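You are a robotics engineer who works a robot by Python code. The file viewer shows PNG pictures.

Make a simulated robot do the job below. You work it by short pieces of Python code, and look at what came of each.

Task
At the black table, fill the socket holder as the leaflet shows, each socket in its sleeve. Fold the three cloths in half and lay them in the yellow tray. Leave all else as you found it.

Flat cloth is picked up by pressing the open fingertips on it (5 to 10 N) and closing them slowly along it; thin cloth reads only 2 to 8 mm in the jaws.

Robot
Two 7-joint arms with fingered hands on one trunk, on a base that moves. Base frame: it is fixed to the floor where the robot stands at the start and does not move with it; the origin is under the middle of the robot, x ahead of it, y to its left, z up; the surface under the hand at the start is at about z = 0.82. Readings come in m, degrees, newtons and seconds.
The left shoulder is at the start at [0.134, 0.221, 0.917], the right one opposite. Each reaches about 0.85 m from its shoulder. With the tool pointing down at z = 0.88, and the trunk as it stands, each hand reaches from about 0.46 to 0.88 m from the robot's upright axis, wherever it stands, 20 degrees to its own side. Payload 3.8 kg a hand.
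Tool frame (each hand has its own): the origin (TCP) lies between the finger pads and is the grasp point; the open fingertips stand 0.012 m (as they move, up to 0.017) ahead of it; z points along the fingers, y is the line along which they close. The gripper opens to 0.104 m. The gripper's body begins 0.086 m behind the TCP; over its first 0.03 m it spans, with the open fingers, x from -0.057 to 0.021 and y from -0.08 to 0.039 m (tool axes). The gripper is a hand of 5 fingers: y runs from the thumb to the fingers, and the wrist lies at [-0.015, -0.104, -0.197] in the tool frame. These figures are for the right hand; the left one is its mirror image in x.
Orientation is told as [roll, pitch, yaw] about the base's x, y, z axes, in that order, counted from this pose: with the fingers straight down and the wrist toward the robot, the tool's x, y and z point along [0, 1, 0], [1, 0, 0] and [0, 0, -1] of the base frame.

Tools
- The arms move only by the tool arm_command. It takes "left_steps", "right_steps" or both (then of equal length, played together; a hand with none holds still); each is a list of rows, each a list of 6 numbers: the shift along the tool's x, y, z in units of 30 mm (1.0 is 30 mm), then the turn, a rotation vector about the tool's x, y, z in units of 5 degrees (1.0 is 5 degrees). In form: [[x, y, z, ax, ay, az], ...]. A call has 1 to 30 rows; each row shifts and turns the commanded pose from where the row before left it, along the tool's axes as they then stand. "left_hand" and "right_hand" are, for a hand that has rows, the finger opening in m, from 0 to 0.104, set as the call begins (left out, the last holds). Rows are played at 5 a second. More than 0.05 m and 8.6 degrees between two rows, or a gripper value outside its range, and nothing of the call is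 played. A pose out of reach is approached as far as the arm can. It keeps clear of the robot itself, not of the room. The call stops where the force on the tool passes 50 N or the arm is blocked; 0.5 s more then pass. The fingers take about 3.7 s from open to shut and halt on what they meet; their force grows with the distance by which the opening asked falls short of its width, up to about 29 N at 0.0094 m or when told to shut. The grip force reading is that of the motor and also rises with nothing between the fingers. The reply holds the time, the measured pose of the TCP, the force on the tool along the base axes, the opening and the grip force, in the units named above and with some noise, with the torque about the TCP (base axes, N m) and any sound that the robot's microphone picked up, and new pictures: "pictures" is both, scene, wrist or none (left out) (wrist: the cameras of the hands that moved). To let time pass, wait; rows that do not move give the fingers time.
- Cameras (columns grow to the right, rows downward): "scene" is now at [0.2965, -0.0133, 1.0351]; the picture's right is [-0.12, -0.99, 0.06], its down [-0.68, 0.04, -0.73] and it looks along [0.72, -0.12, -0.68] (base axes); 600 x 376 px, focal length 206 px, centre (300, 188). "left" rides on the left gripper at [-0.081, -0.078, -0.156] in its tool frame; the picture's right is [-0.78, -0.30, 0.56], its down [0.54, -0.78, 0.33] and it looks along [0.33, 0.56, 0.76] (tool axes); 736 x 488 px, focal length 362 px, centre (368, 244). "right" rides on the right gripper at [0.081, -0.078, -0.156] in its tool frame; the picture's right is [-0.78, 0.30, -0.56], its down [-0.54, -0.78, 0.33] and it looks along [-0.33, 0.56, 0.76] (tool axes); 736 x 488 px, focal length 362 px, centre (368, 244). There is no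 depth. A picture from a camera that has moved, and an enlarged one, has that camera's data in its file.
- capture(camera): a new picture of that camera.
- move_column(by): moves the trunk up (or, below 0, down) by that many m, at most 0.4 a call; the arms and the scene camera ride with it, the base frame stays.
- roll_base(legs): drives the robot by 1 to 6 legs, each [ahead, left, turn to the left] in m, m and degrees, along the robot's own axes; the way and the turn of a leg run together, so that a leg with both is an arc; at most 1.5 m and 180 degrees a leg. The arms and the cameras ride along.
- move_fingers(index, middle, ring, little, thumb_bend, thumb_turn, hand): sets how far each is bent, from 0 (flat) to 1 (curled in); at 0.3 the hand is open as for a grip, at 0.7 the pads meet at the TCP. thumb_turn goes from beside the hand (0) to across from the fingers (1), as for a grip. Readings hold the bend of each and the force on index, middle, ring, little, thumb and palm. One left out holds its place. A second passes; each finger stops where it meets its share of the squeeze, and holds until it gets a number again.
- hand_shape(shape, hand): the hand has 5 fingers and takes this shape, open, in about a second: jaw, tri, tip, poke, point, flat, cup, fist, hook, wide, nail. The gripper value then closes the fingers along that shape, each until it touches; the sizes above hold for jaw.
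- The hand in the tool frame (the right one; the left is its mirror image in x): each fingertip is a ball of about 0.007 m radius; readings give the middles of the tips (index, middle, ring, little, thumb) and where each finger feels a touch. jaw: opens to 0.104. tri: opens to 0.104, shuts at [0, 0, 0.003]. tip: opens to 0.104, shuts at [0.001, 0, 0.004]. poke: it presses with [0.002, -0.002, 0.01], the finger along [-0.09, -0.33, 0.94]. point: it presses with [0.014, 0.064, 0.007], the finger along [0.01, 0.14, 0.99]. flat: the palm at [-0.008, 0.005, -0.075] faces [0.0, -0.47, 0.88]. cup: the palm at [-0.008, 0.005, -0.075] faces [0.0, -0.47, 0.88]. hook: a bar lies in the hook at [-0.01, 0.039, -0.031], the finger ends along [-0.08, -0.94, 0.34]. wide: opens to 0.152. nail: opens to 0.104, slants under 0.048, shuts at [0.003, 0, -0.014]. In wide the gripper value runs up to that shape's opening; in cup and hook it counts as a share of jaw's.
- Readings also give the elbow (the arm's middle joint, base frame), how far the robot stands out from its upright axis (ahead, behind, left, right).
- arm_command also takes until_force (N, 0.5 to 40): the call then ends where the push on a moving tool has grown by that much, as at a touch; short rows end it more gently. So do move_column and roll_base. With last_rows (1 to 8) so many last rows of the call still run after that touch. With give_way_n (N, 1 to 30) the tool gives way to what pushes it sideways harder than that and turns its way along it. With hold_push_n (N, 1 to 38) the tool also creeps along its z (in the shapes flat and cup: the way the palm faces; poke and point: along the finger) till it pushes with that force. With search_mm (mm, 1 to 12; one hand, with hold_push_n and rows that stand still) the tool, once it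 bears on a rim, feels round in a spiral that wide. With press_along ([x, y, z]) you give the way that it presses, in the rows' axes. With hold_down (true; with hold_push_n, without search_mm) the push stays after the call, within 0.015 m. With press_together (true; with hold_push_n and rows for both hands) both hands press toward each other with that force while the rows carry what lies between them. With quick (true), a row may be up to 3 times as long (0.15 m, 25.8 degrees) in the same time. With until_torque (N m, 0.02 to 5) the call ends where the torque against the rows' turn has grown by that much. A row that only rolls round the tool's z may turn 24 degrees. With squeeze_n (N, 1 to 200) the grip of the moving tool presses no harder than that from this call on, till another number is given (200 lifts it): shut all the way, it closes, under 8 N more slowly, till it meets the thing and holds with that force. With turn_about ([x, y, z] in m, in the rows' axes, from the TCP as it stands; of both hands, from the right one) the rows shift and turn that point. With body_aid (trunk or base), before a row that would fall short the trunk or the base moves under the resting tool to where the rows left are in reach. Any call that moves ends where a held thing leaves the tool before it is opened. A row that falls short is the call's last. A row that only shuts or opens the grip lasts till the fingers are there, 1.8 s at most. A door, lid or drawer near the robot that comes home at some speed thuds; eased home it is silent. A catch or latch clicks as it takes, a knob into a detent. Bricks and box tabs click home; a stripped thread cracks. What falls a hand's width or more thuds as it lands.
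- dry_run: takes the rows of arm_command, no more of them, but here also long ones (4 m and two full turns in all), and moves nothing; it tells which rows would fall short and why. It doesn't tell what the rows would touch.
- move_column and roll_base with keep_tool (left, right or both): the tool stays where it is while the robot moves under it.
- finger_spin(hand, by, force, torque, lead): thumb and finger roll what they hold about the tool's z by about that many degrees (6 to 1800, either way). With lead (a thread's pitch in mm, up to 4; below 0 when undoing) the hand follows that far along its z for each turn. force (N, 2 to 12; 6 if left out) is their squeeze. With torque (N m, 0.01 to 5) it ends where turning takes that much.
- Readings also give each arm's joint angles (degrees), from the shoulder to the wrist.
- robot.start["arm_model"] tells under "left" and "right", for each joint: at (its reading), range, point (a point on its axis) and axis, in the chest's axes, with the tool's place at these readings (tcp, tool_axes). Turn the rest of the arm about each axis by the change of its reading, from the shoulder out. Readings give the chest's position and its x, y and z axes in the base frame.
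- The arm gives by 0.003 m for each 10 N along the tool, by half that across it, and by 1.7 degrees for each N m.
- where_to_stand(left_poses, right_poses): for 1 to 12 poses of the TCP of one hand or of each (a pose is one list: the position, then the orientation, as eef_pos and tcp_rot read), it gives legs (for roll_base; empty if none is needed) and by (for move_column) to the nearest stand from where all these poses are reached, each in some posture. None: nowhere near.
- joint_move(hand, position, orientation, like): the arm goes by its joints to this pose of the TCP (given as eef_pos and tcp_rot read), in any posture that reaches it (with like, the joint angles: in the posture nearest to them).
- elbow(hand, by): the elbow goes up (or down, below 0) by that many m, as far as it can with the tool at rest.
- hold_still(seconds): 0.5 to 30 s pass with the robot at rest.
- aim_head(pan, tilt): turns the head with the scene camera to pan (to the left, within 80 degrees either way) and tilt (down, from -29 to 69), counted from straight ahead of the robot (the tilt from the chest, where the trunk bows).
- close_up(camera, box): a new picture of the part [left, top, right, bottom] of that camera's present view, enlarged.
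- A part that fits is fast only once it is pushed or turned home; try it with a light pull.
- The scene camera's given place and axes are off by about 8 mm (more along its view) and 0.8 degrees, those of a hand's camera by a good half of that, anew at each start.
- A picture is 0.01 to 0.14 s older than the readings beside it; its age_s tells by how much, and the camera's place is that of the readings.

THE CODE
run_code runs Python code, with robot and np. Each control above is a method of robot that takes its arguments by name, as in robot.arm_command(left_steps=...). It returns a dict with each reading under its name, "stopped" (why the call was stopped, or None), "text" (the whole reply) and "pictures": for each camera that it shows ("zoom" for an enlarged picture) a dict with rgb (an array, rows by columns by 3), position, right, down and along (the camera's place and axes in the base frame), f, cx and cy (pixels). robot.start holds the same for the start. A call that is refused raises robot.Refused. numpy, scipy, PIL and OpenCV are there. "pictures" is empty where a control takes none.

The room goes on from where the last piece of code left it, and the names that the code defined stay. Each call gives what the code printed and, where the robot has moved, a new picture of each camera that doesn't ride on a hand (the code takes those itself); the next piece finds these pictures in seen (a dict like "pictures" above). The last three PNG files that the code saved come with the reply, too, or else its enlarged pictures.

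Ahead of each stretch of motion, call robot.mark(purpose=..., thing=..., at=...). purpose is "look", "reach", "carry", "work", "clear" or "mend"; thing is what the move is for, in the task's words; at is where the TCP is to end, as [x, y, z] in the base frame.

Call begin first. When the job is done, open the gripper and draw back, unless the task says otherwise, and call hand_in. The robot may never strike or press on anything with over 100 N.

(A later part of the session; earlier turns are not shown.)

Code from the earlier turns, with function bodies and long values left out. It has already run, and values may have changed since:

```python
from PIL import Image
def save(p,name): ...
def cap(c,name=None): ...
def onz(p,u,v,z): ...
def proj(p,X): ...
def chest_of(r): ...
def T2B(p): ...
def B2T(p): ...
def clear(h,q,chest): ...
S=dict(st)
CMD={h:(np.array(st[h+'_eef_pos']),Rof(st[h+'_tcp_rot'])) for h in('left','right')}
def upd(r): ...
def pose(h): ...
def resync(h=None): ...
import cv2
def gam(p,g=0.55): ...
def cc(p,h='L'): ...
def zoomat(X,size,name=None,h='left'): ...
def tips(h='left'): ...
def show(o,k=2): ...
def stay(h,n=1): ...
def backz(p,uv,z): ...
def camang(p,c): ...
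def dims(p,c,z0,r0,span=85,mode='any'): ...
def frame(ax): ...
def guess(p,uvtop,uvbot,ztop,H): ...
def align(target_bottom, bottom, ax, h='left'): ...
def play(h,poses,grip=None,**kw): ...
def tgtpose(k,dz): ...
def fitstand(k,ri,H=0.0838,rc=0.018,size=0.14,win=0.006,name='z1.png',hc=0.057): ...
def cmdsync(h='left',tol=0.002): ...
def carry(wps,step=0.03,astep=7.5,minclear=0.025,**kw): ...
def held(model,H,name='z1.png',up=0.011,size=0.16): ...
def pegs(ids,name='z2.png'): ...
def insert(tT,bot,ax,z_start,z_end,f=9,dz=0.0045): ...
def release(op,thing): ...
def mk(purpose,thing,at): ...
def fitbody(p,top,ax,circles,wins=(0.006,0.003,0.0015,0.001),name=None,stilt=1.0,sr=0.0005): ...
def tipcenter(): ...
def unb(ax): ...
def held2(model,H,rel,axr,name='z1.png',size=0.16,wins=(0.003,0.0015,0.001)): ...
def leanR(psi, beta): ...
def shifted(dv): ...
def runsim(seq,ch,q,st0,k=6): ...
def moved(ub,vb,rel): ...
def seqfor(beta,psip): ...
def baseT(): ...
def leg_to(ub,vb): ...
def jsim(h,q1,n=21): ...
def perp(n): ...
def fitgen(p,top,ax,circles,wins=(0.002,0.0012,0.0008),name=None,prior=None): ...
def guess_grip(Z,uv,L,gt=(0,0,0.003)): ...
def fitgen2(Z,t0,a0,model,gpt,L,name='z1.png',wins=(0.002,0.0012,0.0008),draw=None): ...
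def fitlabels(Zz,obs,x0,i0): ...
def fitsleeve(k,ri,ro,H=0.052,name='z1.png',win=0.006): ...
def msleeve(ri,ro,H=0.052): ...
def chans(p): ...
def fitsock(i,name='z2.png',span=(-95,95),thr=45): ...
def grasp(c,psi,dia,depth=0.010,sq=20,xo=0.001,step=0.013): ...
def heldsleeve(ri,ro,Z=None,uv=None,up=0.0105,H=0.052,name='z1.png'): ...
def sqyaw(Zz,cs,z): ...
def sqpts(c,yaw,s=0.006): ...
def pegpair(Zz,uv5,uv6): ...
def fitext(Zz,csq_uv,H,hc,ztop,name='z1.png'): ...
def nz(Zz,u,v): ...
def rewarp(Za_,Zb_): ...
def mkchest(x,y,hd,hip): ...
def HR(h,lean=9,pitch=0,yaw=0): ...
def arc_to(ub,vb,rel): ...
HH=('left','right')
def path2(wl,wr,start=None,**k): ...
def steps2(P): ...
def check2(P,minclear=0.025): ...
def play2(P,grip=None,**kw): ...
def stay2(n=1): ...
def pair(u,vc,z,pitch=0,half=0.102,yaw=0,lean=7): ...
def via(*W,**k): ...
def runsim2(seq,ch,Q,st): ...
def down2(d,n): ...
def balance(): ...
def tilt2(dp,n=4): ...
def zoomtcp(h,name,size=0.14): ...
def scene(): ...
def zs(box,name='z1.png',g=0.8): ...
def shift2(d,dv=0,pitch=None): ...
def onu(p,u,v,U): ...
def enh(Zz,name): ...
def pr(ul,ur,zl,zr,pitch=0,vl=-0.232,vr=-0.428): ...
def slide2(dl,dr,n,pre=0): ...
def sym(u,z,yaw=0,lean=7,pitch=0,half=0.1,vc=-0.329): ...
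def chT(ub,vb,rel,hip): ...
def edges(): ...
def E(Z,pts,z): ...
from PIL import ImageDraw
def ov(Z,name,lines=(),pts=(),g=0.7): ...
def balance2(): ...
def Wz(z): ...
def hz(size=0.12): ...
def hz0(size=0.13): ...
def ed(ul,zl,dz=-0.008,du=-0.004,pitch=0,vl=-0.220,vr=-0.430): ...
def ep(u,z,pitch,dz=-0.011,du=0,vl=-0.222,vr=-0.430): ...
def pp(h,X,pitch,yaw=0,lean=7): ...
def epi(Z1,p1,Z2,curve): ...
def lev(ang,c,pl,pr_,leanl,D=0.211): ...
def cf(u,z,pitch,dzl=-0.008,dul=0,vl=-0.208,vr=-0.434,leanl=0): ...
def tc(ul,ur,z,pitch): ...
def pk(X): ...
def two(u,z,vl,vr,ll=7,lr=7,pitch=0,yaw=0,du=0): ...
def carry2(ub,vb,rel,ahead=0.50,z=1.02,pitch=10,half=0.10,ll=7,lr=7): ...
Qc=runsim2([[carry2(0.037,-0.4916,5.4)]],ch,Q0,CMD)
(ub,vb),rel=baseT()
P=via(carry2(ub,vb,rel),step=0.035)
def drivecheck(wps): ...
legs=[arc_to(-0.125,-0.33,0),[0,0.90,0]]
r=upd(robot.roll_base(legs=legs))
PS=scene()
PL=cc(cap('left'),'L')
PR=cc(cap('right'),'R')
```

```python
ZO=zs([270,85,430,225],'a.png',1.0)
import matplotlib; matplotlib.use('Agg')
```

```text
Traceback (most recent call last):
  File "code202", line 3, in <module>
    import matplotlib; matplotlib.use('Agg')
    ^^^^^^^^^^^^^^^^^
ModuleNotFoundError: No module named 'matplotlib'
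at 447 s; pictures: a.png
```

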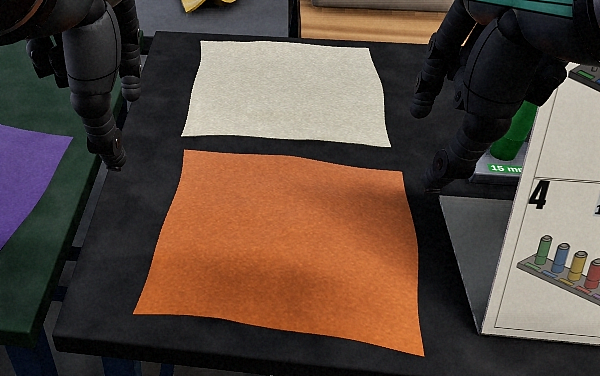

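```python
def outline(Z,seedT,kind,z=0.8175):
    im=cv2.GaussianBlur(np.asarray(Z['rgb']),(0,0),0.8); hsv=cv2.cvtColor(im,cv2.COLOR_RGB2HSV).astype(int)
    if kind=='o': m=(hsv[...,0]>5)&(hsv[...,0]<20)&(hsv[...,1]>110)&(hsv[...,2]>95)
    else: m=(hsv[...,1]<60)&(hsv[...,2]>125)
    m=cv2.morphologyEx(m.astype(np.uint8),cv2.MORPH_OPEN,np.ones((2,2),np.uint8)); n,lab=cv2.connectedComponents(m); a,b=proj(Z,T2B(seedT)); k=lab[int(b),int(a)]
    c=max(cv2.findContours((lab==k).astype(np.uint8),cv2.RETR_EXTERNAL,cv2.CHAIN_APPROX_NONE)[0],key=len)[:,0]
    return np.array([B2T(onz(Z,float(x),float(y),z))[:2] for x,y in c[::2]])
OL={}
im=Image.new('RGB',(800,1000),'white'); d=ImageDraw.Draw(im)
def px(q): return ((0.76-q[1])*1600+50,(0.94-q[0])*1600)
for nm,Z,col in (('S',ZO,'black'),('L',PL,'red'),('R',PR,'blue')):
    for kind,seed in (('o',[0.47,0.55,0.817]),('w',[0.78,0.54,0.817])):
        o=outline(Z,seed,kind); OL[nm+kind]=o; d.line([px(q) for q in o],fill=col)
for x in np.arange(0.35,0.94,0.05): d.line([px((x,0.78)),px((x,0.3))],fill=(220,220,220)); d.text((2,px((x,0))[1]),'%.2f'%x,fill='black')
for y in np.arange(0.35,0.76,0.05): d.line([px((0.3,y)),px((0.95,y))],fill=(220,220,220)); d.text((px((0,y))[0],2),'%.2f'%y,fill='black')
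im.save('b.png')
def ext(o,vv):
    s=o[np.abs(o[:,1]-vv)<0.004][:,0]; m=(o[:,0].min()+o[:,0].max())/2
    return (round(float(np.median(s[s<m])),4) if (s<m).any() else None, round(float(np.median(s[s>m])),4) if (s>m).any() else None)
for k in OL:
    print(k,[(vv,ext(OL[k],vv)) for vv in (0.425,0.44,0.53,0.635,0.65)])
```

```text
So [(0.425, (0.3384, 0.5986)), (0.44, (0.3413, 0.6007)), (0.53, (0.3512, 0.615)), (0.635, (0.3571, 0.614)), (0.65, (0.3553, 0.6145))]
Sw [(0.425, (0.6491, 0.9056)), (0.44, (0.6515, 0.9076)), (0.53, (0.6531, 0.9165)), (0.635, (0.6509, 0.9071)), (0.65, (0.6471, 0.9091))]
Lo [(0.425, (0.4102, 0.6003)), (0.44, (0.3916, 0.6017)), (0.53, (0.3507, 0.6173)), (0.635, (0.3565, 0.616)), (0.65, (0.3548, 0.5783))]
Lw [(0.425, (0.6483, 0.9089)), (0.44, (0.6503, 0.9089)), (0.53, (0.6516, 0.9187)), (0.635, (0.649, 0.9112)), (0.65, (0.6459, 0.9106))]
Ro [(0.425, (0.3432, 0.6055)), (0.44, (0.3461, 0.6061)), (0.53, (0.3542, 0.6192)), (0.635, (0.3583, 0.6168)), (0.65, (0.3565, 0.5677))]
Rw [(0.425, (0.6545, 0.9116)), (0.44, (0.6564, 0.9116)), (0.53, (0.6549, 0.9192)), (0.635, (0.6492, 0.9079)), (0.65, (0.6474, 0.9089))]
at 447 s; pictures: b.png
```

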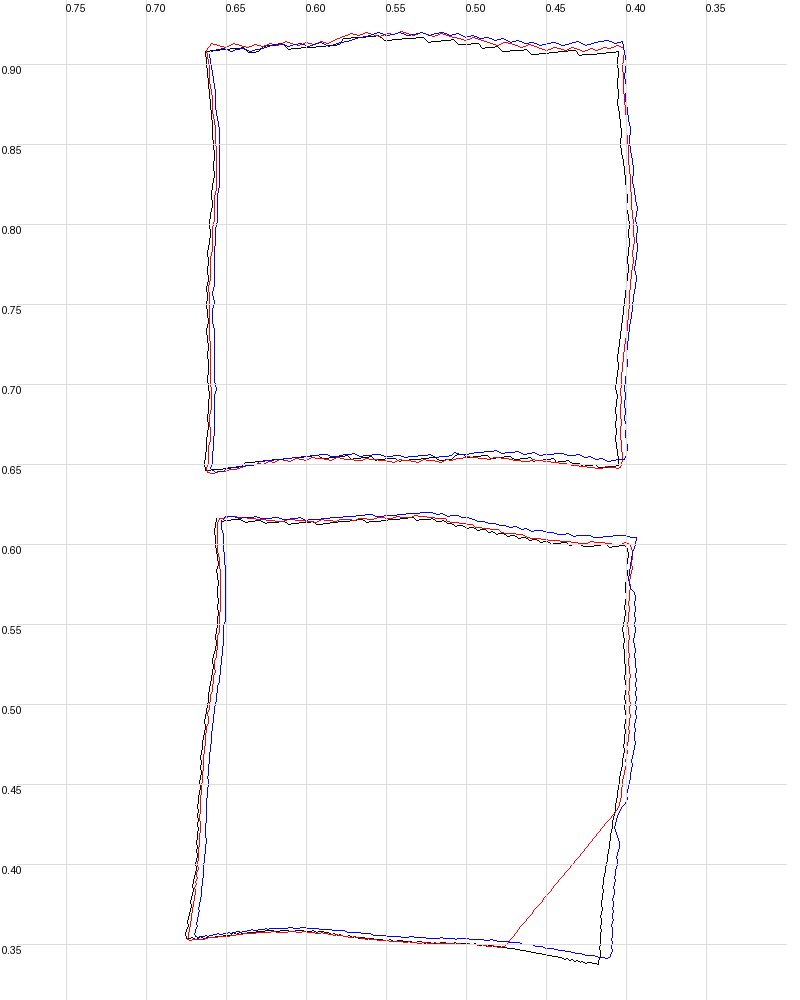

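```python
print('leaflet bottom-left',E(ZO,[(483,333)],0.818),E(PR,[(366,443)],0.818),'top-left',onu(PR,577,177,0.516))
GY=-3.5; LL,LR=24,-12
def og(z,du=0,dv=0,pitch=-0.3): return {'left':(T2B([0.477+du,0.631+dv,z]),HR('left',LL,pitch,GY)),'right':(T2B([0.465+du,0.434+dv,z]),HR('right',LR,pitch,GY))}
P=via(og(0.93,-0.045,0.008,4),og(0.85,0,0.001),step=0.03)
print(check2(P,0.02))
check2(via(og(0.93,-0.045,0.008,4),og(0.828)),0.02)
```

```text
leaflet bottom-left [[0.3691, 0.3616]] [[0.3714, 0.3572]] top-left [0.516  0.3626 1.0824]
sim n 9 maxerr 0.0mm 0.0deg min clear 243 at row 8 sphere 11 qend [ 64.  36. -52.  97.  50. -63.  52.]
sim n 9 maxerr 0.0mm 0.0deg min clear 30 at row 8 sphere 6 qend [ 123.   32. -123.  100. -117.   65. -103.]
['every row is in reach']
True
sim n 8 maxerr 0.1mm 0.0deg min clear 239 at row 7 sphere 11 qend [ 62.  36. -53.  96.  49. -61.  52.]
sim n 8 maxerr 0.0mm 0.0deg min clear 30 at row 6 sphere 6 qend [ 121.   31. -124.   99. -119.   64. -101.]
['every row is in reach']
at 447 s; pictures: scene
```

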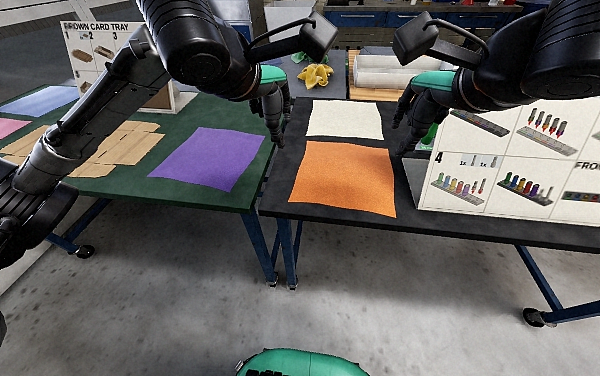

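```python
mk('reach','orange cloth',T2B([0.471,0.533,0.831]))
P=via(og(0.93,-0.045,0.008,4),og(0.841,0,0.002),step=0.03)
P={h:P[h]+[P[h][-1]] for h in HH}
r=play2(P,grip=0.05)
T0={h:(np.array(S[h+'_wrist_force']),np.array(S[h+'_wrist_torque'])) for h in HH}
for h in HH: print(h,[np.round(B2T(t),4).tolist() for t in tips(h)][::4])
PL=cc(cap('left'),'L'); PR=cc(cap('right'),'R')
MID=[[0.474,0.397,0.8175],[0.4845,0.53,0.8175],[0.486,0.662,0.8175]]
TP=[]
for h in HH:
    for t in tips(h)[::4]:
        t=B2T(t); TP+=[(t,'red'),([t[0],t[1],0.8175],'blue')]
OO=[[q[0],q[1],0.8175] for q in OL['So'][::6]]
ov(PL,'a.png',[(MID,'cyan'),(OO,'green')],TP); ov(PR,'b.png',[(MID,'cyan'),(OO,'green')],TP)
ZO2=zs([270,115,430,225],'c.png',0.8); ov(ZO2,'c.png',[(MID,'cyan')],TP,1.0)
```

```text
left T [0.477  0.6345 0.8409] miss [ 0.2  1.5 -0.1] F [0.1, -0.1, 0.3] open 0.0483 grip 0.1 ff [0.0, 0.0, 0.1, 0.1, 0.1, 0.1] q [63, 36, -52, 96, 50, -62, 52]
right T [0.4649 0.4372 0.8404] miss [ 0.1  1.2 -0.6] F [0.1, 0.1, 0.2] open 0.0497 grip 0.0 ff [0.0, 0.0, 0.1, 0.0, 0.1, 0.0] q [122, 32, -123, 99, -118, 65, -102]
left [[0.5089, 0.6307, 0.8375], [0.4438, 0.6348, 0.838]]
right [[0.4966, 0.4346, 0.8359], [0.4309, 0.4388, 0.8375]]
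at 450 s; pictures: scene, a.png, b.png, c.png
```

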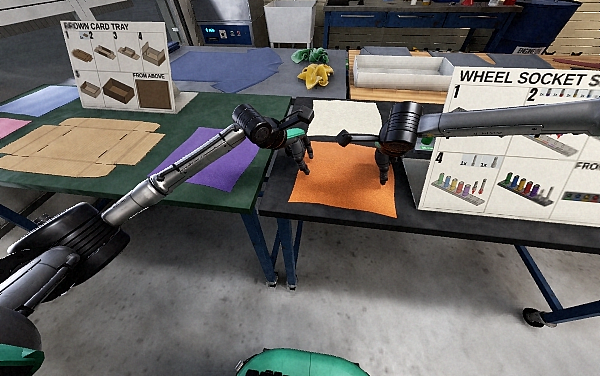

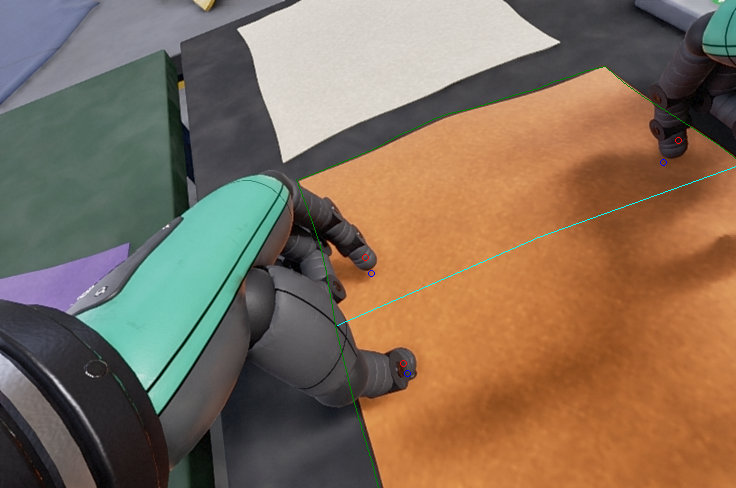

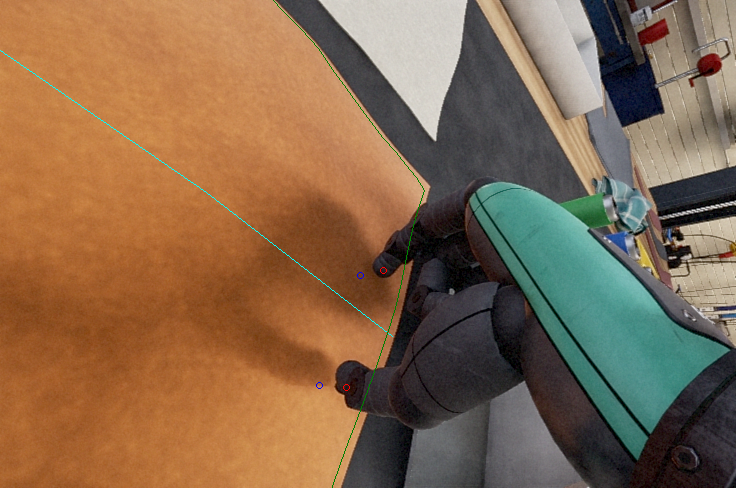

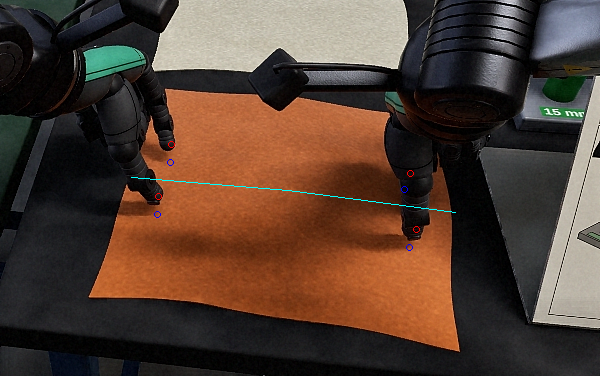

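```python
for h in HH: cmdsync(h,0.001)
P={h:[og(0.837,0.002,0.001)[h],og(0.8345,0.0035,0.0005)[h]] for h in HH}
r=play2(P)
r=play2(stay2(8),hold_push_n=9); balance2(); print([l for l in r['text'].split('\n') if 'touch' in l or 'tcp_rot' in l])
```

```text
cmd offset [-0.0001  0.      0.0011]
left T [0.4801 0.6315 0.8345] miss [-0.4 -0.   0. ] F [0.3, 0.2, 0.3] open 0.0483 grip 0.0 ff [0.1, 0.1, 0.1, 0.0, 0.0, 0.0] q [63, 35, -53, 95, 49, -62, 51]
right T [0.4684 0.4344 0.8344] miss [-0.1 -0.1 -0.1] F [0.0, -0.1, 0.2] open 0.0497 grip 0.0 ff [0.0, 0.0, 0.1, 0.0, 0.0, 0.0] q [121, 32, -123, 99, -119, 64, -102]
left T [0.4801 0.6287 0.8296] miss [-0.3 -2.7 -4.9] F [-0.2, 4.2, 8.1] open 0.0508 grip 0.1 ff [0.9, 0.1, 0.1, 0.0, 5.9, 0.0] q [63, 34, -53, 94, 48, -61, 51]
right T [0.4689 0.4348 0.8325] miss [ 0.5  0.3 -1.9] F [0.9, -0.1, 8.2] open 0.05 grip 0.1 ff [3.3, 0.0, 0.0, 0.0, 1.8, 0.0] q [120, 32, -123, 98, -120, 64, -101]
left F [-0.8144  4.2328  7.8   ] offset toward index -16.1 mm [[0.5121, 0.6249, 0.8263], [0.4468, 0.6305, 0.8266]]
right F [ 0.8182 -0.1024  8.    ] offset toward index -0.9 mm [[0.5006, 0.4322, 0.8283], [0.4348, 0.4364, 0.8292]]
['left_tcp_rot: [-24.0, 0.1, -10.6]', 'left_touch: [[0.0048, 0.0345, 0.0109], -, -, -, [0.0058, -0.036, 0.0115]]', 'right_tcp_rot: [-11.6, -0.2, -10.5]', 'right_touch: [[0.0031, 0.0348, 0.0112], -, -, -, [0.0027, -0.0363, 0.0121]]']
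at 453 s; pictures: scene
```

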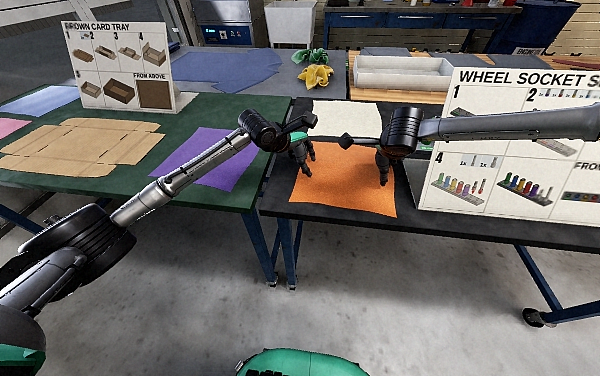

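```python
mk('work','orange cloth',T2B([0.474,0.533,0.831]))
for h in HH: cmdsync(h,0.001)
r=play2(stay2(16),grip=0.0,hold_push_n=9,squeeze_n=7.5); balance2()
def look3(box=[270,115,430,225]):
    global PL,PR,ZO2
    PL=cc(cap('left'),'L'); PR=cc(cap('right'),'R'); save(gam(PL,0.8),'a.png'); save(gam(PR,0.8),'b.png'); ZO2=zs(box,'c.png',0.8)
look3()
```

```text
cmd offset [-0.0007 -0.0022 -0.0051]
cmd offset [-0.0005 -0.0018 -0.0044]
left T [0.4782 0.6275 0.8307] miss [-1.4  1.2  6.2] F [-3.1, 0.8, 7.6] open 0.0 grip 7.4 ff [0.0, 0.0, 0.1, 0.1, 0.0, 0.0] q [63, 34, -53, 95, 48, -61, 52]
right T [0.4671 0.4353 0.8318] miss [-1.2  2.5  3.7] F [-0.9, 2.4, 8.8] open 0.0011 grip 7.9 ff [0.1, 0.1, 0.0, 0.0, 4.0, 0.0] q [120, 32, -123, 98, -119, 64, -102]
left F [-3.2849  0.509   7.3   ] offset toward index -17.8 mm [[0.4766, 0.6217, 0.831], [0.4677, 0.6257, 0.8264]]
right F [-1.2691  2.1632  8.6   ] offset toward index -21.3 mm [[0.4631, 0.438, 0.8306], [0.4494, 0.435, 0.8307]]
at 462 s; pictures: scene, a.png, b.png, c.png
```

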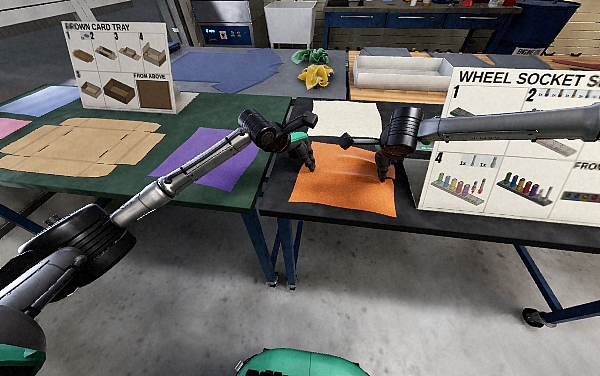

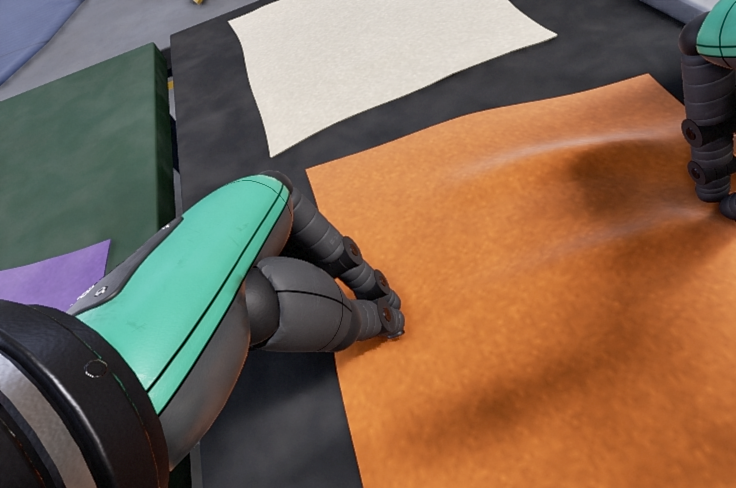

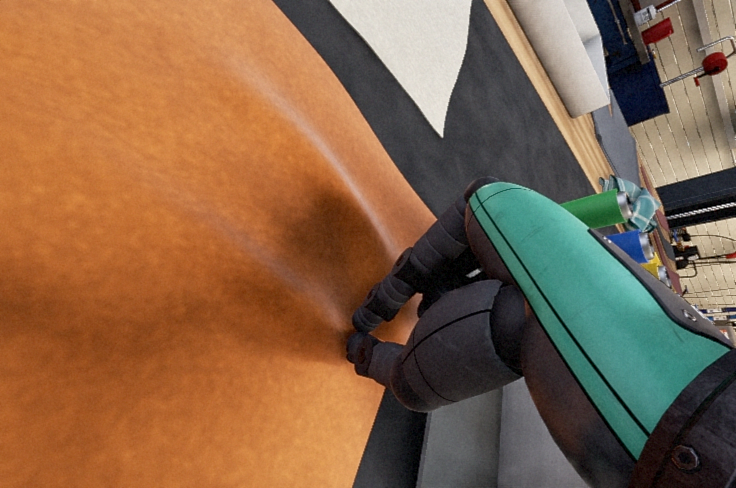

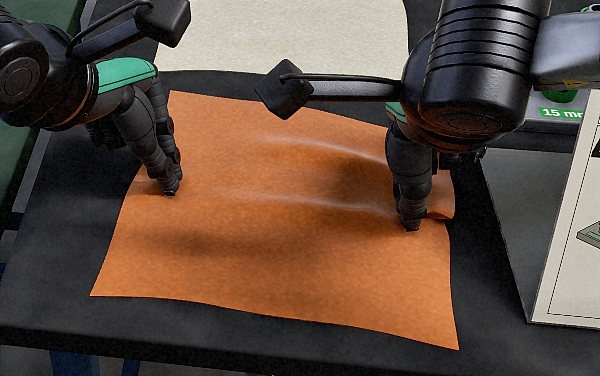

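```python
mk('mend','orange cloth',T2B([0.463,0.533,0.85]))
for h in HH: cmdsync(h,0.001)
Wu={h:(pose(h)[0]+[0,0,0.004],CMD[h][1]) for h in HH}
P1=via(og(0.856,-0.007,0.001,-1.0),start=Wu,step=0.008)
P={h:[Wu[h]]*3+P1[h]+[P1[h][-1]]*5 for h in HH}
r=play2(P,grip=0.07,squeeze_n=12)
look3()
o=outline(ZO2,[0.42,0.55,0.817],'o'); print([(vv,ext(o,vv)) for vv in (0.425,0.44,0.48,0.53,0.58,0.635,0.65)])
```

```text
cmd offset [ 0.002  -0.001  -0.0053]
cmd offset [ 0.0011 -0.0023 -0.0058]
left T [0.4697 0.6324 0.856 ] miss [-0.2  0.4  0. ] F [0.2, -0.2, 0.1] open 0.0697 grip 0.1 ff [0.1, 0.0, 0.0, 0.1, 0.1, 0.0] q [64, 36, -51, 98, 50, -66, 53]
right T [0.4582 0.4344 0.856 ] miss [ 0.2 -0.6  0. ] F [-0.2, 0.0, 0.0] open 0.0699 grip 0.1 ff [0.0, 0.1, 0.0, 0.0, 0.0, 0.0] q [123, 33, -122, 101, -116, 67, -104]
[(0.425, (0.3395, None)), (0.44, (0.3423, 0.5558)), (0.48, (0.4115, 0.5268)), (0.53, (0.3513, 0.6031)), (0.58, (0.3559, 0.6067)), (0.635, (0.4553, 0.5855)), (0.65, (0.3571, 0.5235))]
at 465 s; pictures: scene, a.png, b.png, c.png
```

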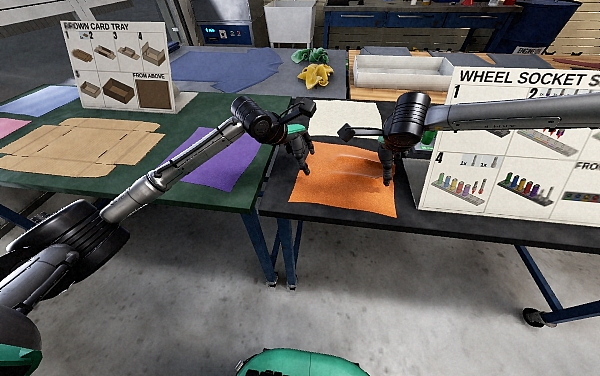

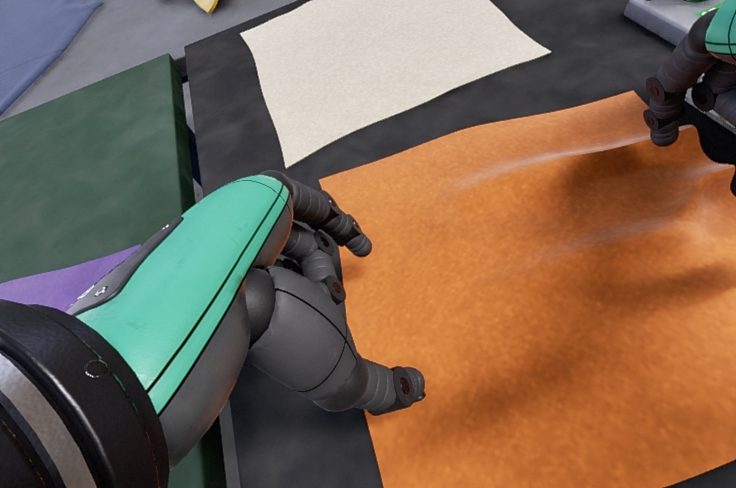

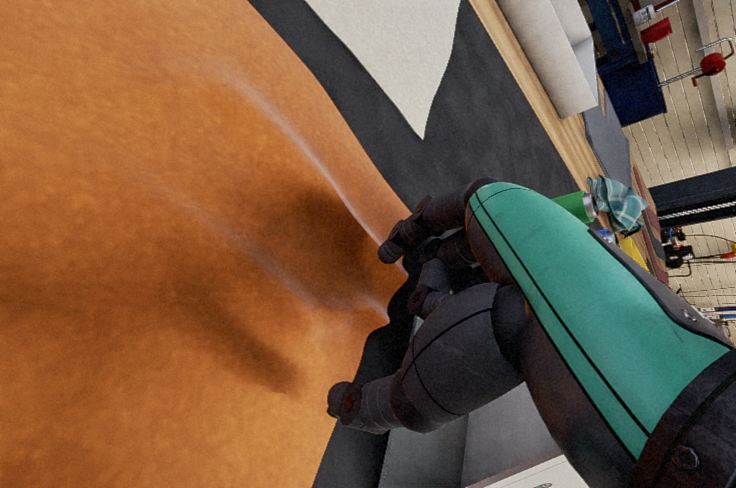

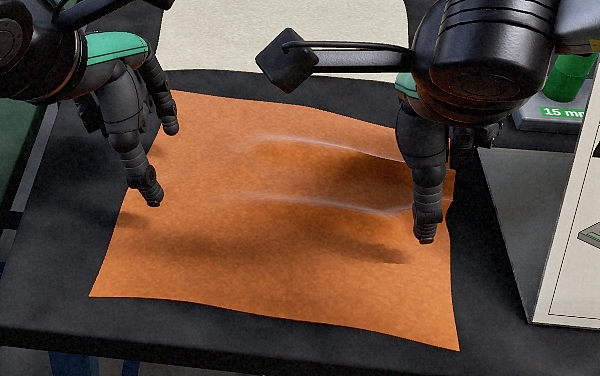

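```python
def op(ul,ur,zl,zr,pl=-1.3,pr_=-1.0,vl=0.631,vr=0.433): return {'left':(T2B([ul,vl,zl]),HR('left',LL,pl,GY)),'right':(T2B([ur,vr,zr]),HR('right',LR,pr_,GY))}
for h in HH: cmdsync(h,0.001)
T0={h:(np.array(S[h+'_wrist_force']),np.array(S[h+'_wrist_torque'])) for h in HH}
P1=via(op(0.4715,0.450,0.845,0.846),op(0.4715,0.450,0.834,0.836),step=0.008)
Wp=op(0.4715,0.450,0.8265,0.8292)
P={h:P1[h]+[op(0.4715,0.450,0.830,0.8325)[h],Wp[h],Wp[h]] for h in HH}
r=play2(P); balance2(); print([l for l in r['text'].split('\n') if 'touch' in l or 'tcp_rot' in l]); look3()
```

```text
left T [0.4714 0.6317 0.8299] miss [0.  0.7 3.4] F [-0.5, 1.1, 4.6] open 0.0726 grip 0.0 ff [3.1, 0.0, 0.1, 0.1, 0.0, 0.1] q [62, 35, -52, 96, 49, -62, 52]
right T [0.4497 0.4347 0.8327] miss [-0.1  1.7  3.5] F [-1.4, 0.0, 5.9] open 0.0737 grip 0.1 ff [5.7, 0.0, 0.1, 0.0, 0.0, 0.0] q [121, 34, -123, 103, -120, 66, -100]
left F [-0.8511  1.2065  4.5   ] offset toward index 41.0 mm [[0.5135, 0.6269, 0.8257], [0.4279, 0.6336, 0.8285]]
right F [-1.1913 -0.1442  5.9   ] offset toward index 32.0 mm [[0.491, 0.4299, 0.8291], [0.4062, 0.4366, 0.8292]]
['left_tcp_rot: [-23.9, 1.0, -10.7]', 'left_touch: [[0.0044, 0.0464, 0.011], -, -, -, -]', 'right_tcp_rot: [-11.8, 0.3, -10.4]', 'right_touch: [[0.0021, 0.046, 0.0128], -, -, -, -]']
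at 467 s; pictures: scene, a.png, b.png, c.png
```

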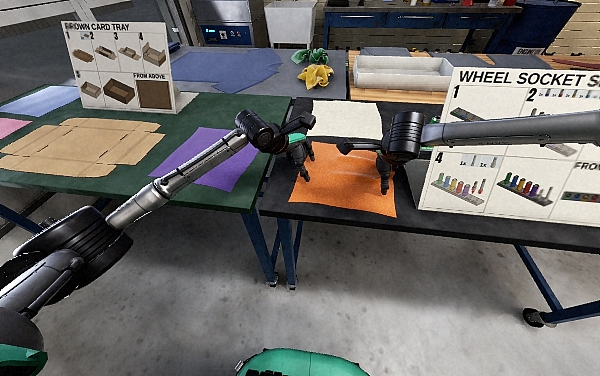

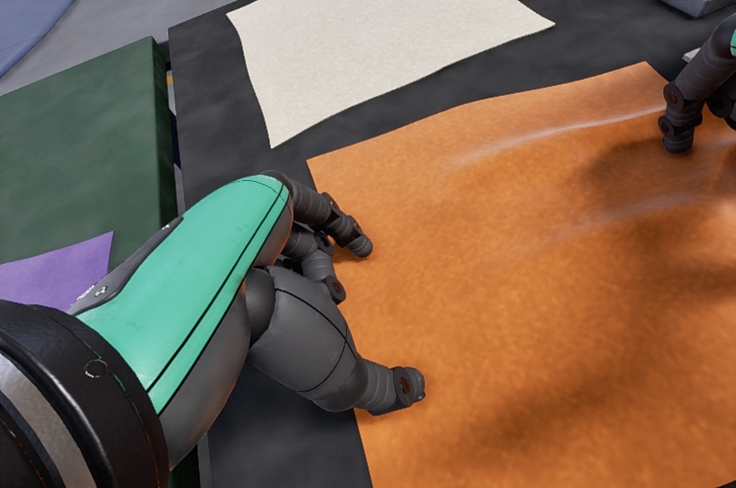

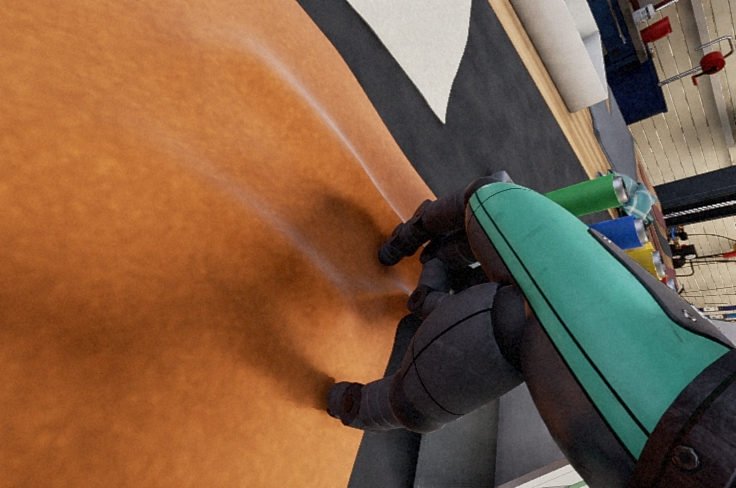

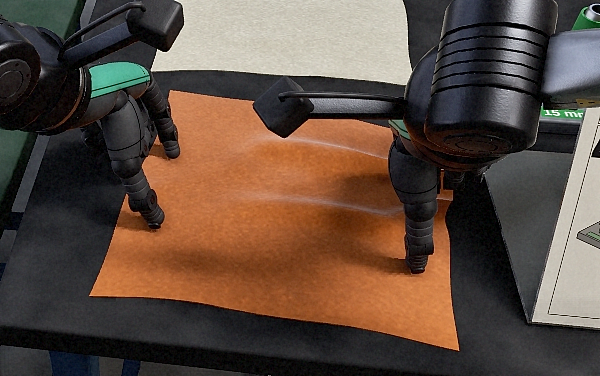

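```python
mk('work','orange cloth',T2B([0.461,0.533,0.831]))
for h in HH: cmdsync(h,0.0005)
Wp=op(0.4715,0.450,0.8248,0.8280,-0.6,-0.6)
r=play2({h:[Wp[h]]*2 for h in HH}); balance2()
for h in HH: cmdsync(h,0.0005)
r=play2({h:[Wp[h]]*8 for h in HH},grip=0.035,squeeze_n=7.5); balance2(); print(S['t']); look3()
```

```text
cmd offset [ 0.     -0.0011 -0.0033]
cmd offset [ 0.0004 -0.0008 -0.0032]
left T [0.4721 0.6313 0.8292] miss [0.6 0.2 4.4] F [2.7, -0.3, 6.5] open 0.0613 grip 4.3 ff [4.9, 0.1, 0.0, 0.0, 0.6, 0.0] q [61, 35, -52, 97, 48, -62, 52]
right T [0.4499 0.4339 0.8322] miss [0.  0.9 4.2] F [-2.0, 0.3, 8.4] open 0.0689 grip 0.0 ff [8.2, 0.0, 0.0, 0.0, 0.0, 0.0] q [121, 33, -123, 103, -120, 66, -100]
left F [2.4939 0.2011 6.4   ] offset toward index 24.6 mm [[0.5109, 0.6261, 0.8261], [0.438, 0.6313, 0.8273]]
right F [-1.823   0.0816  8.4   ] offset toward index 35.8 mm [[0.4913, 0.4304, 0.8286], [0.4063, 0.4358, 0.8287]]
cmd offset [-0.0002  0.0001 -0.0039]
cmd offset [ 0.0004 -0.0011 -0.0041]
TEXT stopped in row 4 (left hand): the held thing left the tool; the commanded pose is now the measured one
left T [0.473  0.6307 0.8288] miss [ 1.4 -0.5  4. ] F [0.8, -0.2, 1.0] open 0.0265 grip 7.1 ff [0.1, 0.0, 0.0, 0.1, 0.1, 0.0] q [61, 35, -52, 97, 48, -62, 52]
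right T [0.4518 0.4335 0.833 ] miss [1.8 0.3 5. ] F [0.4, -0.7, 0.4] open 0.0378 grip 7.9 ff [0.3, 0.0, 0.0, 0.0, 0.1, 0.1] q [121, 34, -123, 103, -120, 66, -100]
left F [0.5957 0.0721 0.9   ] offset toward index -26.8 mm [[0.4875, 0.6274, 0.8278], [0.4594, 0.6298, 0.8282]]
right F [ 0.6798 -0.6228  0.4   ] offset toward index -89.8 mm [[0.4766, 0.4318, 0.8294], [0.4325, 0.4359, 0.8314]]
469.1
at 470 s; pictures: scene, a.png, b.png, c.png
```

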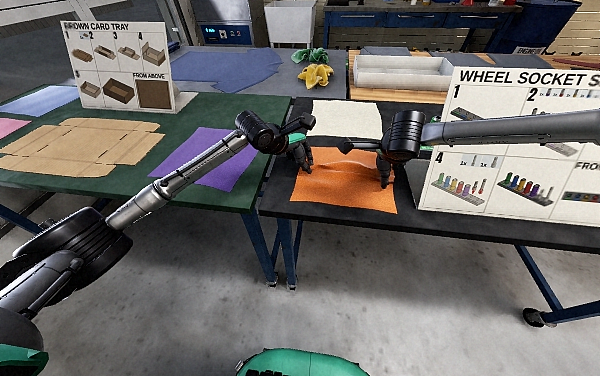

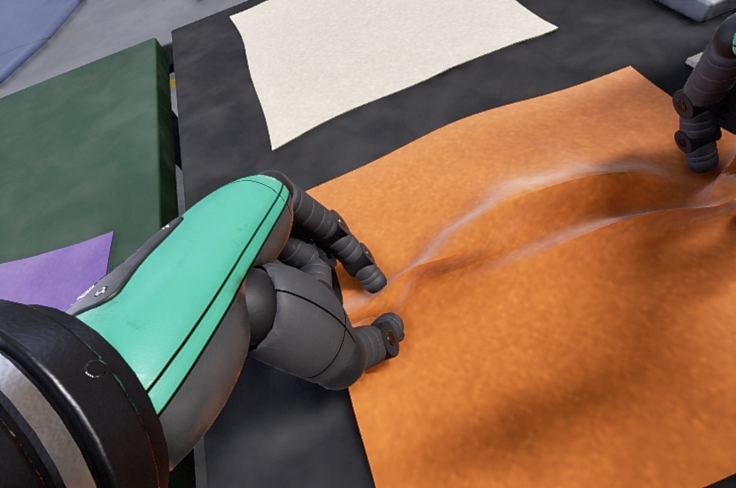

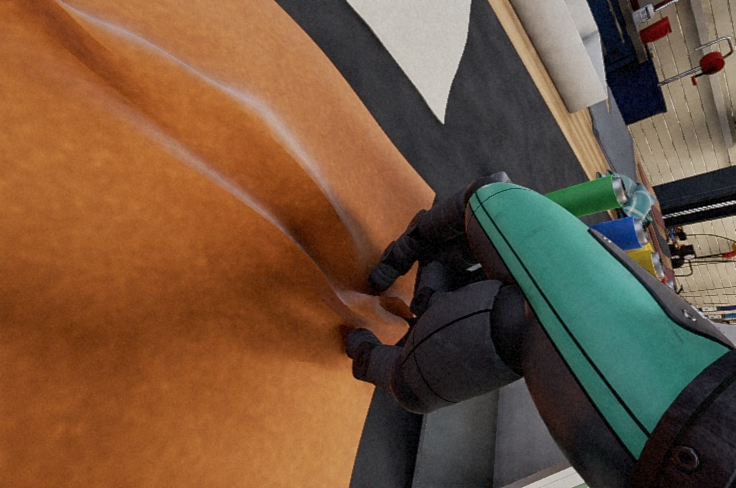

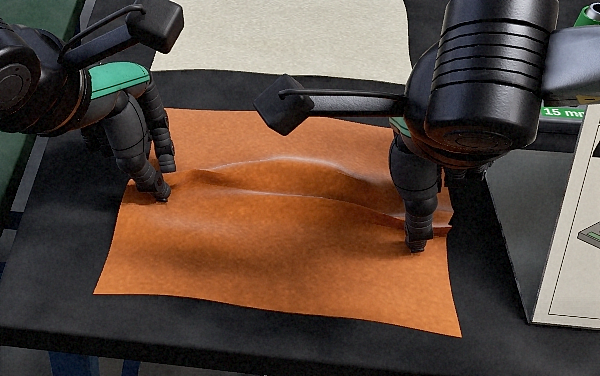

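```python
print('near',E(ZO2,[(94,293),(130,294),(420,331),(461,337)],0.8175))
print('far L cam',E(PL,[(310,189),(345,177),(630,67),(590,80)],0.8175),'R cam',E(PR,[(433,192),(400,160)],0.8175), 'S',E(ZO2,[(175,109),(200,108)],0.8175))
Z1=zoomat(pose('left')[0],0.14,None,'left'); enh(Z1,'a.png')
Z2=zoomat(pose('right')[0],0.14,None,'right'); enh(Z2,'b.png')
for h in HH: print(h,[np.round(B2T(t),4).tolist() for t in tips(h)][::4])
```

```text
near [[0.3575, 0.6728], [0.3598, 0.6463], [0.3515, 0.4411], [0.3497, 0.4139]]
far L cam [[0.5832, 0.6438], [0.5804, 0.617], [0.5687, 0.3969], [0.5725, 0.426]] R cam [[0.5769, 0.3943], [0.5746, 0.4341]] S [[0.5853, 0.6342], [0.5894, 0.6109]]
left [[0.4875, 0.6274, 0.8278], [0.4594, 0.6298, 0.8282]]
right [[0.4766, 0.4318, 0.8294], [0.4325, 0.4359, 0.8314]]
at 470 s; pictures: a.png, b.png
```

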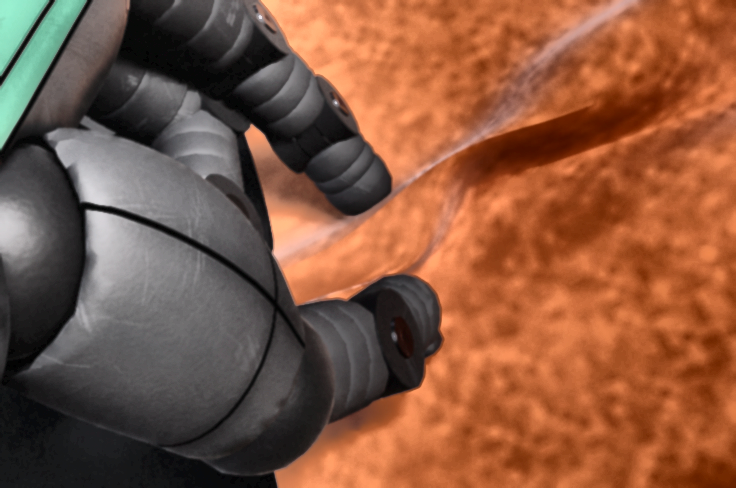

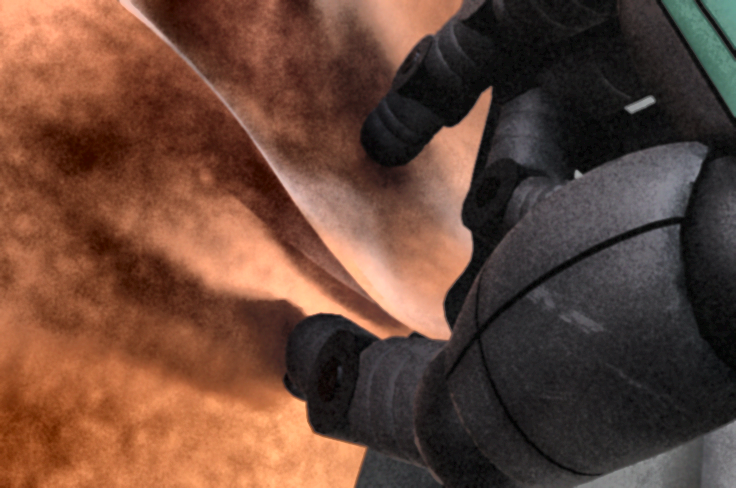

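```python
for h in HH: cmdsync(h,0.0005)
Wp=op(0.4725,0.4525,0.8262,0.8290,-0.6,0.3)
r=play2({h:[Wp[h]]*10 for h in HH},grip=0.0,squeeze_n=7.5); balance2(); print(S['t'])
if r['stopped'] or max(S[h+'_opening'] for h in HH)>0.012:
    for h in HH: cmdsync(h,0.0005)
    r=play2({h:[Wp[h]]*6 for h in HH},grip=0.0,squeeze_n=7.5); balance2()
look3()
```

```text
cmd offset [-0.0006 -0.0006 -0.0026]
cmd offset [-0.0016 -0.0006 -0.0012]
left T [0.4732 0.6313 0.8291] miss [0.7 0.2 2.9] F [0.5, -0.3, 0.8] open 0.0165 grip 3.6 ff [0.0, 0.0, 0.1, 0.0, 0.0, 0.0] q [62, 35, -52, 96, 48, -62, 52]
right T [0.454  0.4347 0.832 ] miss [1.7 1.5 3. ] F [0.2, 0.8, 4.4] open 0.0011 grip 7.7 ff [0.1, 0.0, 0.0, 0.0, 1.6, 0.0] q [121, 33, -123, 102, -121, 65, -100]
left F [ 0.3098 -0.0632  0.7   ] offset toward index -103.5 mm [[0.4846, 0.6285, 0.8267], [0.4612, 0.6311, 0.8274]]
right F [0.301  0.8423 4.4   ] offset toward index -29.9 mm [[0.4523, 0.4357, 0.8284], [0.4387, 0.434, 0.8303]]
472.3
cmd offset [ 0.0005  0.0004 -0.0004]
cmd offset [ 0.0002 -0.0002 -0.0018]
left T [0.4716 0.6313 0.8284] miss [-0.9  0.4  2.2] F [-0.8, 0.5, 3.7] open 0.0108 grip 7.5 ff [0.1, 0.0, 0.1, 0.0, 2.3, 0.0] q [61, 36, -52, 97, 48, -62, 52]
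right T [0.4525 0.4335 0.8327] miss [0.1 0.5 3.7] F [0.7, 0.1, 5.8] open 0.0 grip 7.6 ff [1.7, 0.0, 0.1, 0.0, 1.5, 0.0] q [121, 34, -123, 103, -121, 65, -100]
left F [-1.0769  0.5748  3.6   ] offset toward index -29.3 mm [[0.4788, 0.6288, 0.8278], [0.4618, 0.6309, 0.8265]]
right F [0.8815 0.2074 5.8   ] offset toward index -12.8 mm [[0.4525, 0.4367, 0.829], [0.4396, 0.4338, 0.8293]]
at 474 s; pictures: scene, a.png, b.png, c.png
```

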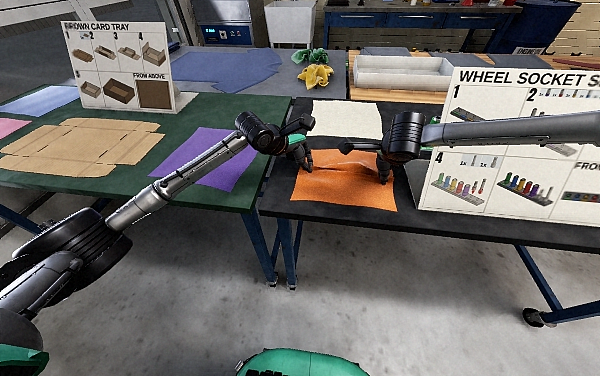

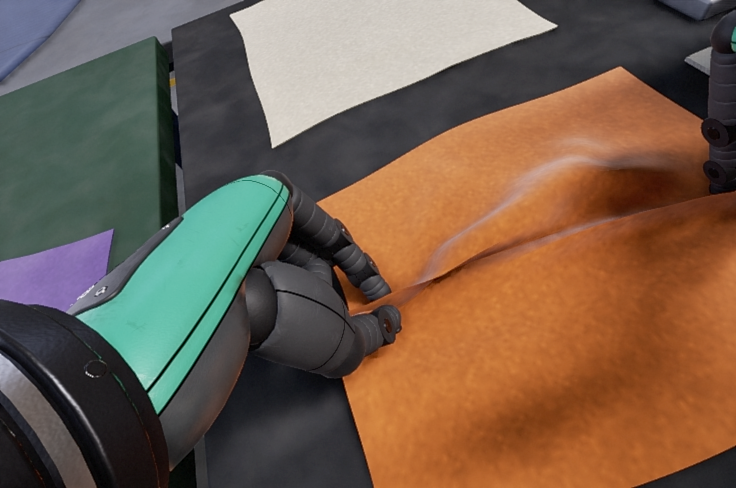

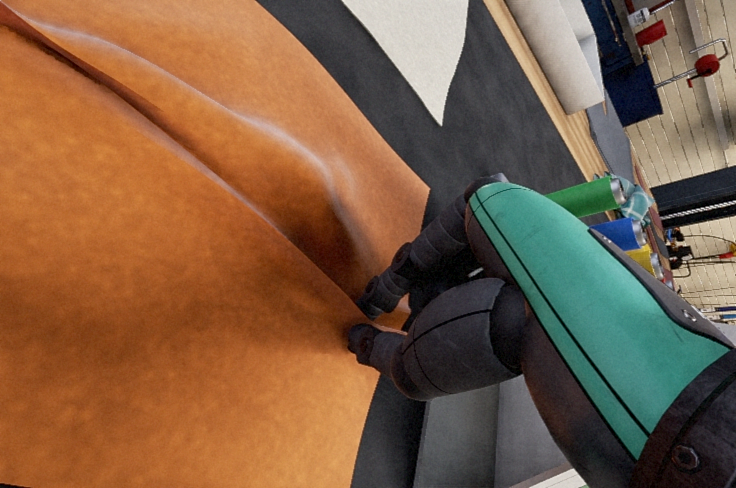

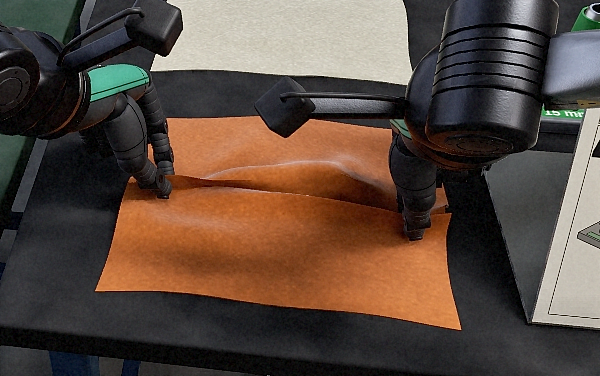

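```python
print('near',E(ZO2,[(96,290),(140,293),(420,324),(461,330)],0.8175))
print('far L cam',E(PL,[(320,201),(355,187),(619,67)],0.8175),'R cam',E(PR,[(430,189),(395,155)],0.8175), 'S',E(ZO2,[(175,117),(200,117),(385,125)],0.8175))
Z1=zoomat(pose('left')[0],0.1,None,'left'); enh(Z1,'a.png')
Z2=zoomat(pose('right')[0],0.1,None,'right'); enh(Z2,'b.png')
```

```text
near [[0.3603, 0.672], [0.3614, 0.6393], [0.3575, 0.4402], [0.3557, 0.4128]]
far L cam [[0.5665, 0.6408], [0.5655, 0.6143], [0.5712, 0.4032]] R cam [[0.5792, 0.397], [0.5769, 0.4386]] S [[0.5735, 0.6333], [0.576, 0.6101], [0.5826, 0.4415]]
at 474 s; pictures: a.png, b.png
```

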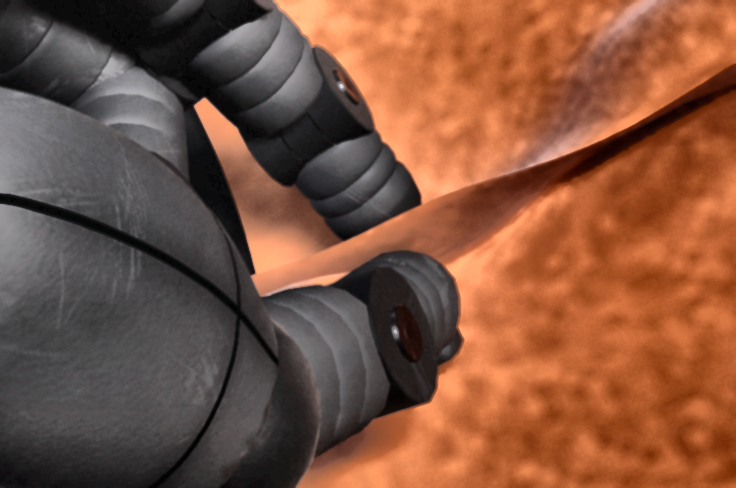

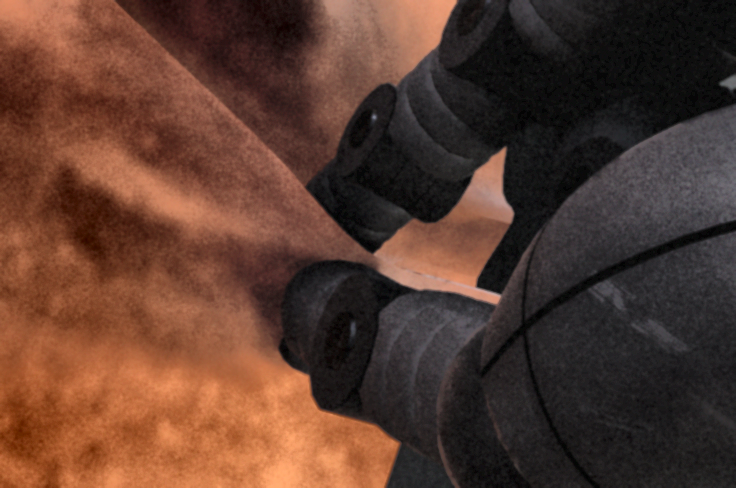

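```python
h='right'; mk('mend','orange cloth',T2B([0.482,0.432,0.832]))
cmdsync(h,0.0005)
def rp(u,z,pitch,v=0.433): return (T2B([u,v,z]),HR('right',LR,pitch,GY))
poses=[rp(0.451,0.838,0),rp(0.448,0.841,-1),rp(0.445,0.841,-2),rp(0.442,0.841,-2.5)]+[rp(0.441,0.841,-2.5)]*6+[rp(0.441,0.837,-2.5),rp(0.441,0.8335,-2.5),rp(0.441,0.8315,-2.5)]
r=play(h,poses,grip=0.054); balance2()
cmdsync(h,0.0005)
r=play(h,[rp(0.441+0.040*t,0.8313,-2.5,0.433-0.002*t) for t in (0.06,0.18,0.32,0.46,0.6,0.74,0.87,0.96,1)]); balance2(); print(S['right_grip_force'],S['right_opening'])
look3()
```

```text
cmd offset [ 0.0001 -0.0012 -0.0035]
left F [-0.6829 -0.1834  4.1   ] offset toward index -24.2 mm [[0.4782, 0.6282, 0.8267], [0.4619, 0.6308, 0.8269]]
right F [-0.406   0.8574  5.1   ] offset toward index 30.7 mm [[0.4738, 0.4304, 0.8278], [0.4057, 0.4358, 0.8328]]
cmd offset [ 0.0004 -0.0005 -0.0027]
left F [-0.3971 -0.0481  3.7   ] offset toward index -17.4 mm [[0.4781, 0.6281, 0.8267], [0.4618, 0.6308, 0.8269]]
right F [-3.3962  0.5963  5.2   ] offset toward index 28.0 mm [[0.5145, 0.4278, 0.8287], [0.4444, 0.4334, 0.8328]]
0.1 0.0559
at 479 s; pictures: scene, a.png, b.png, c.png
```

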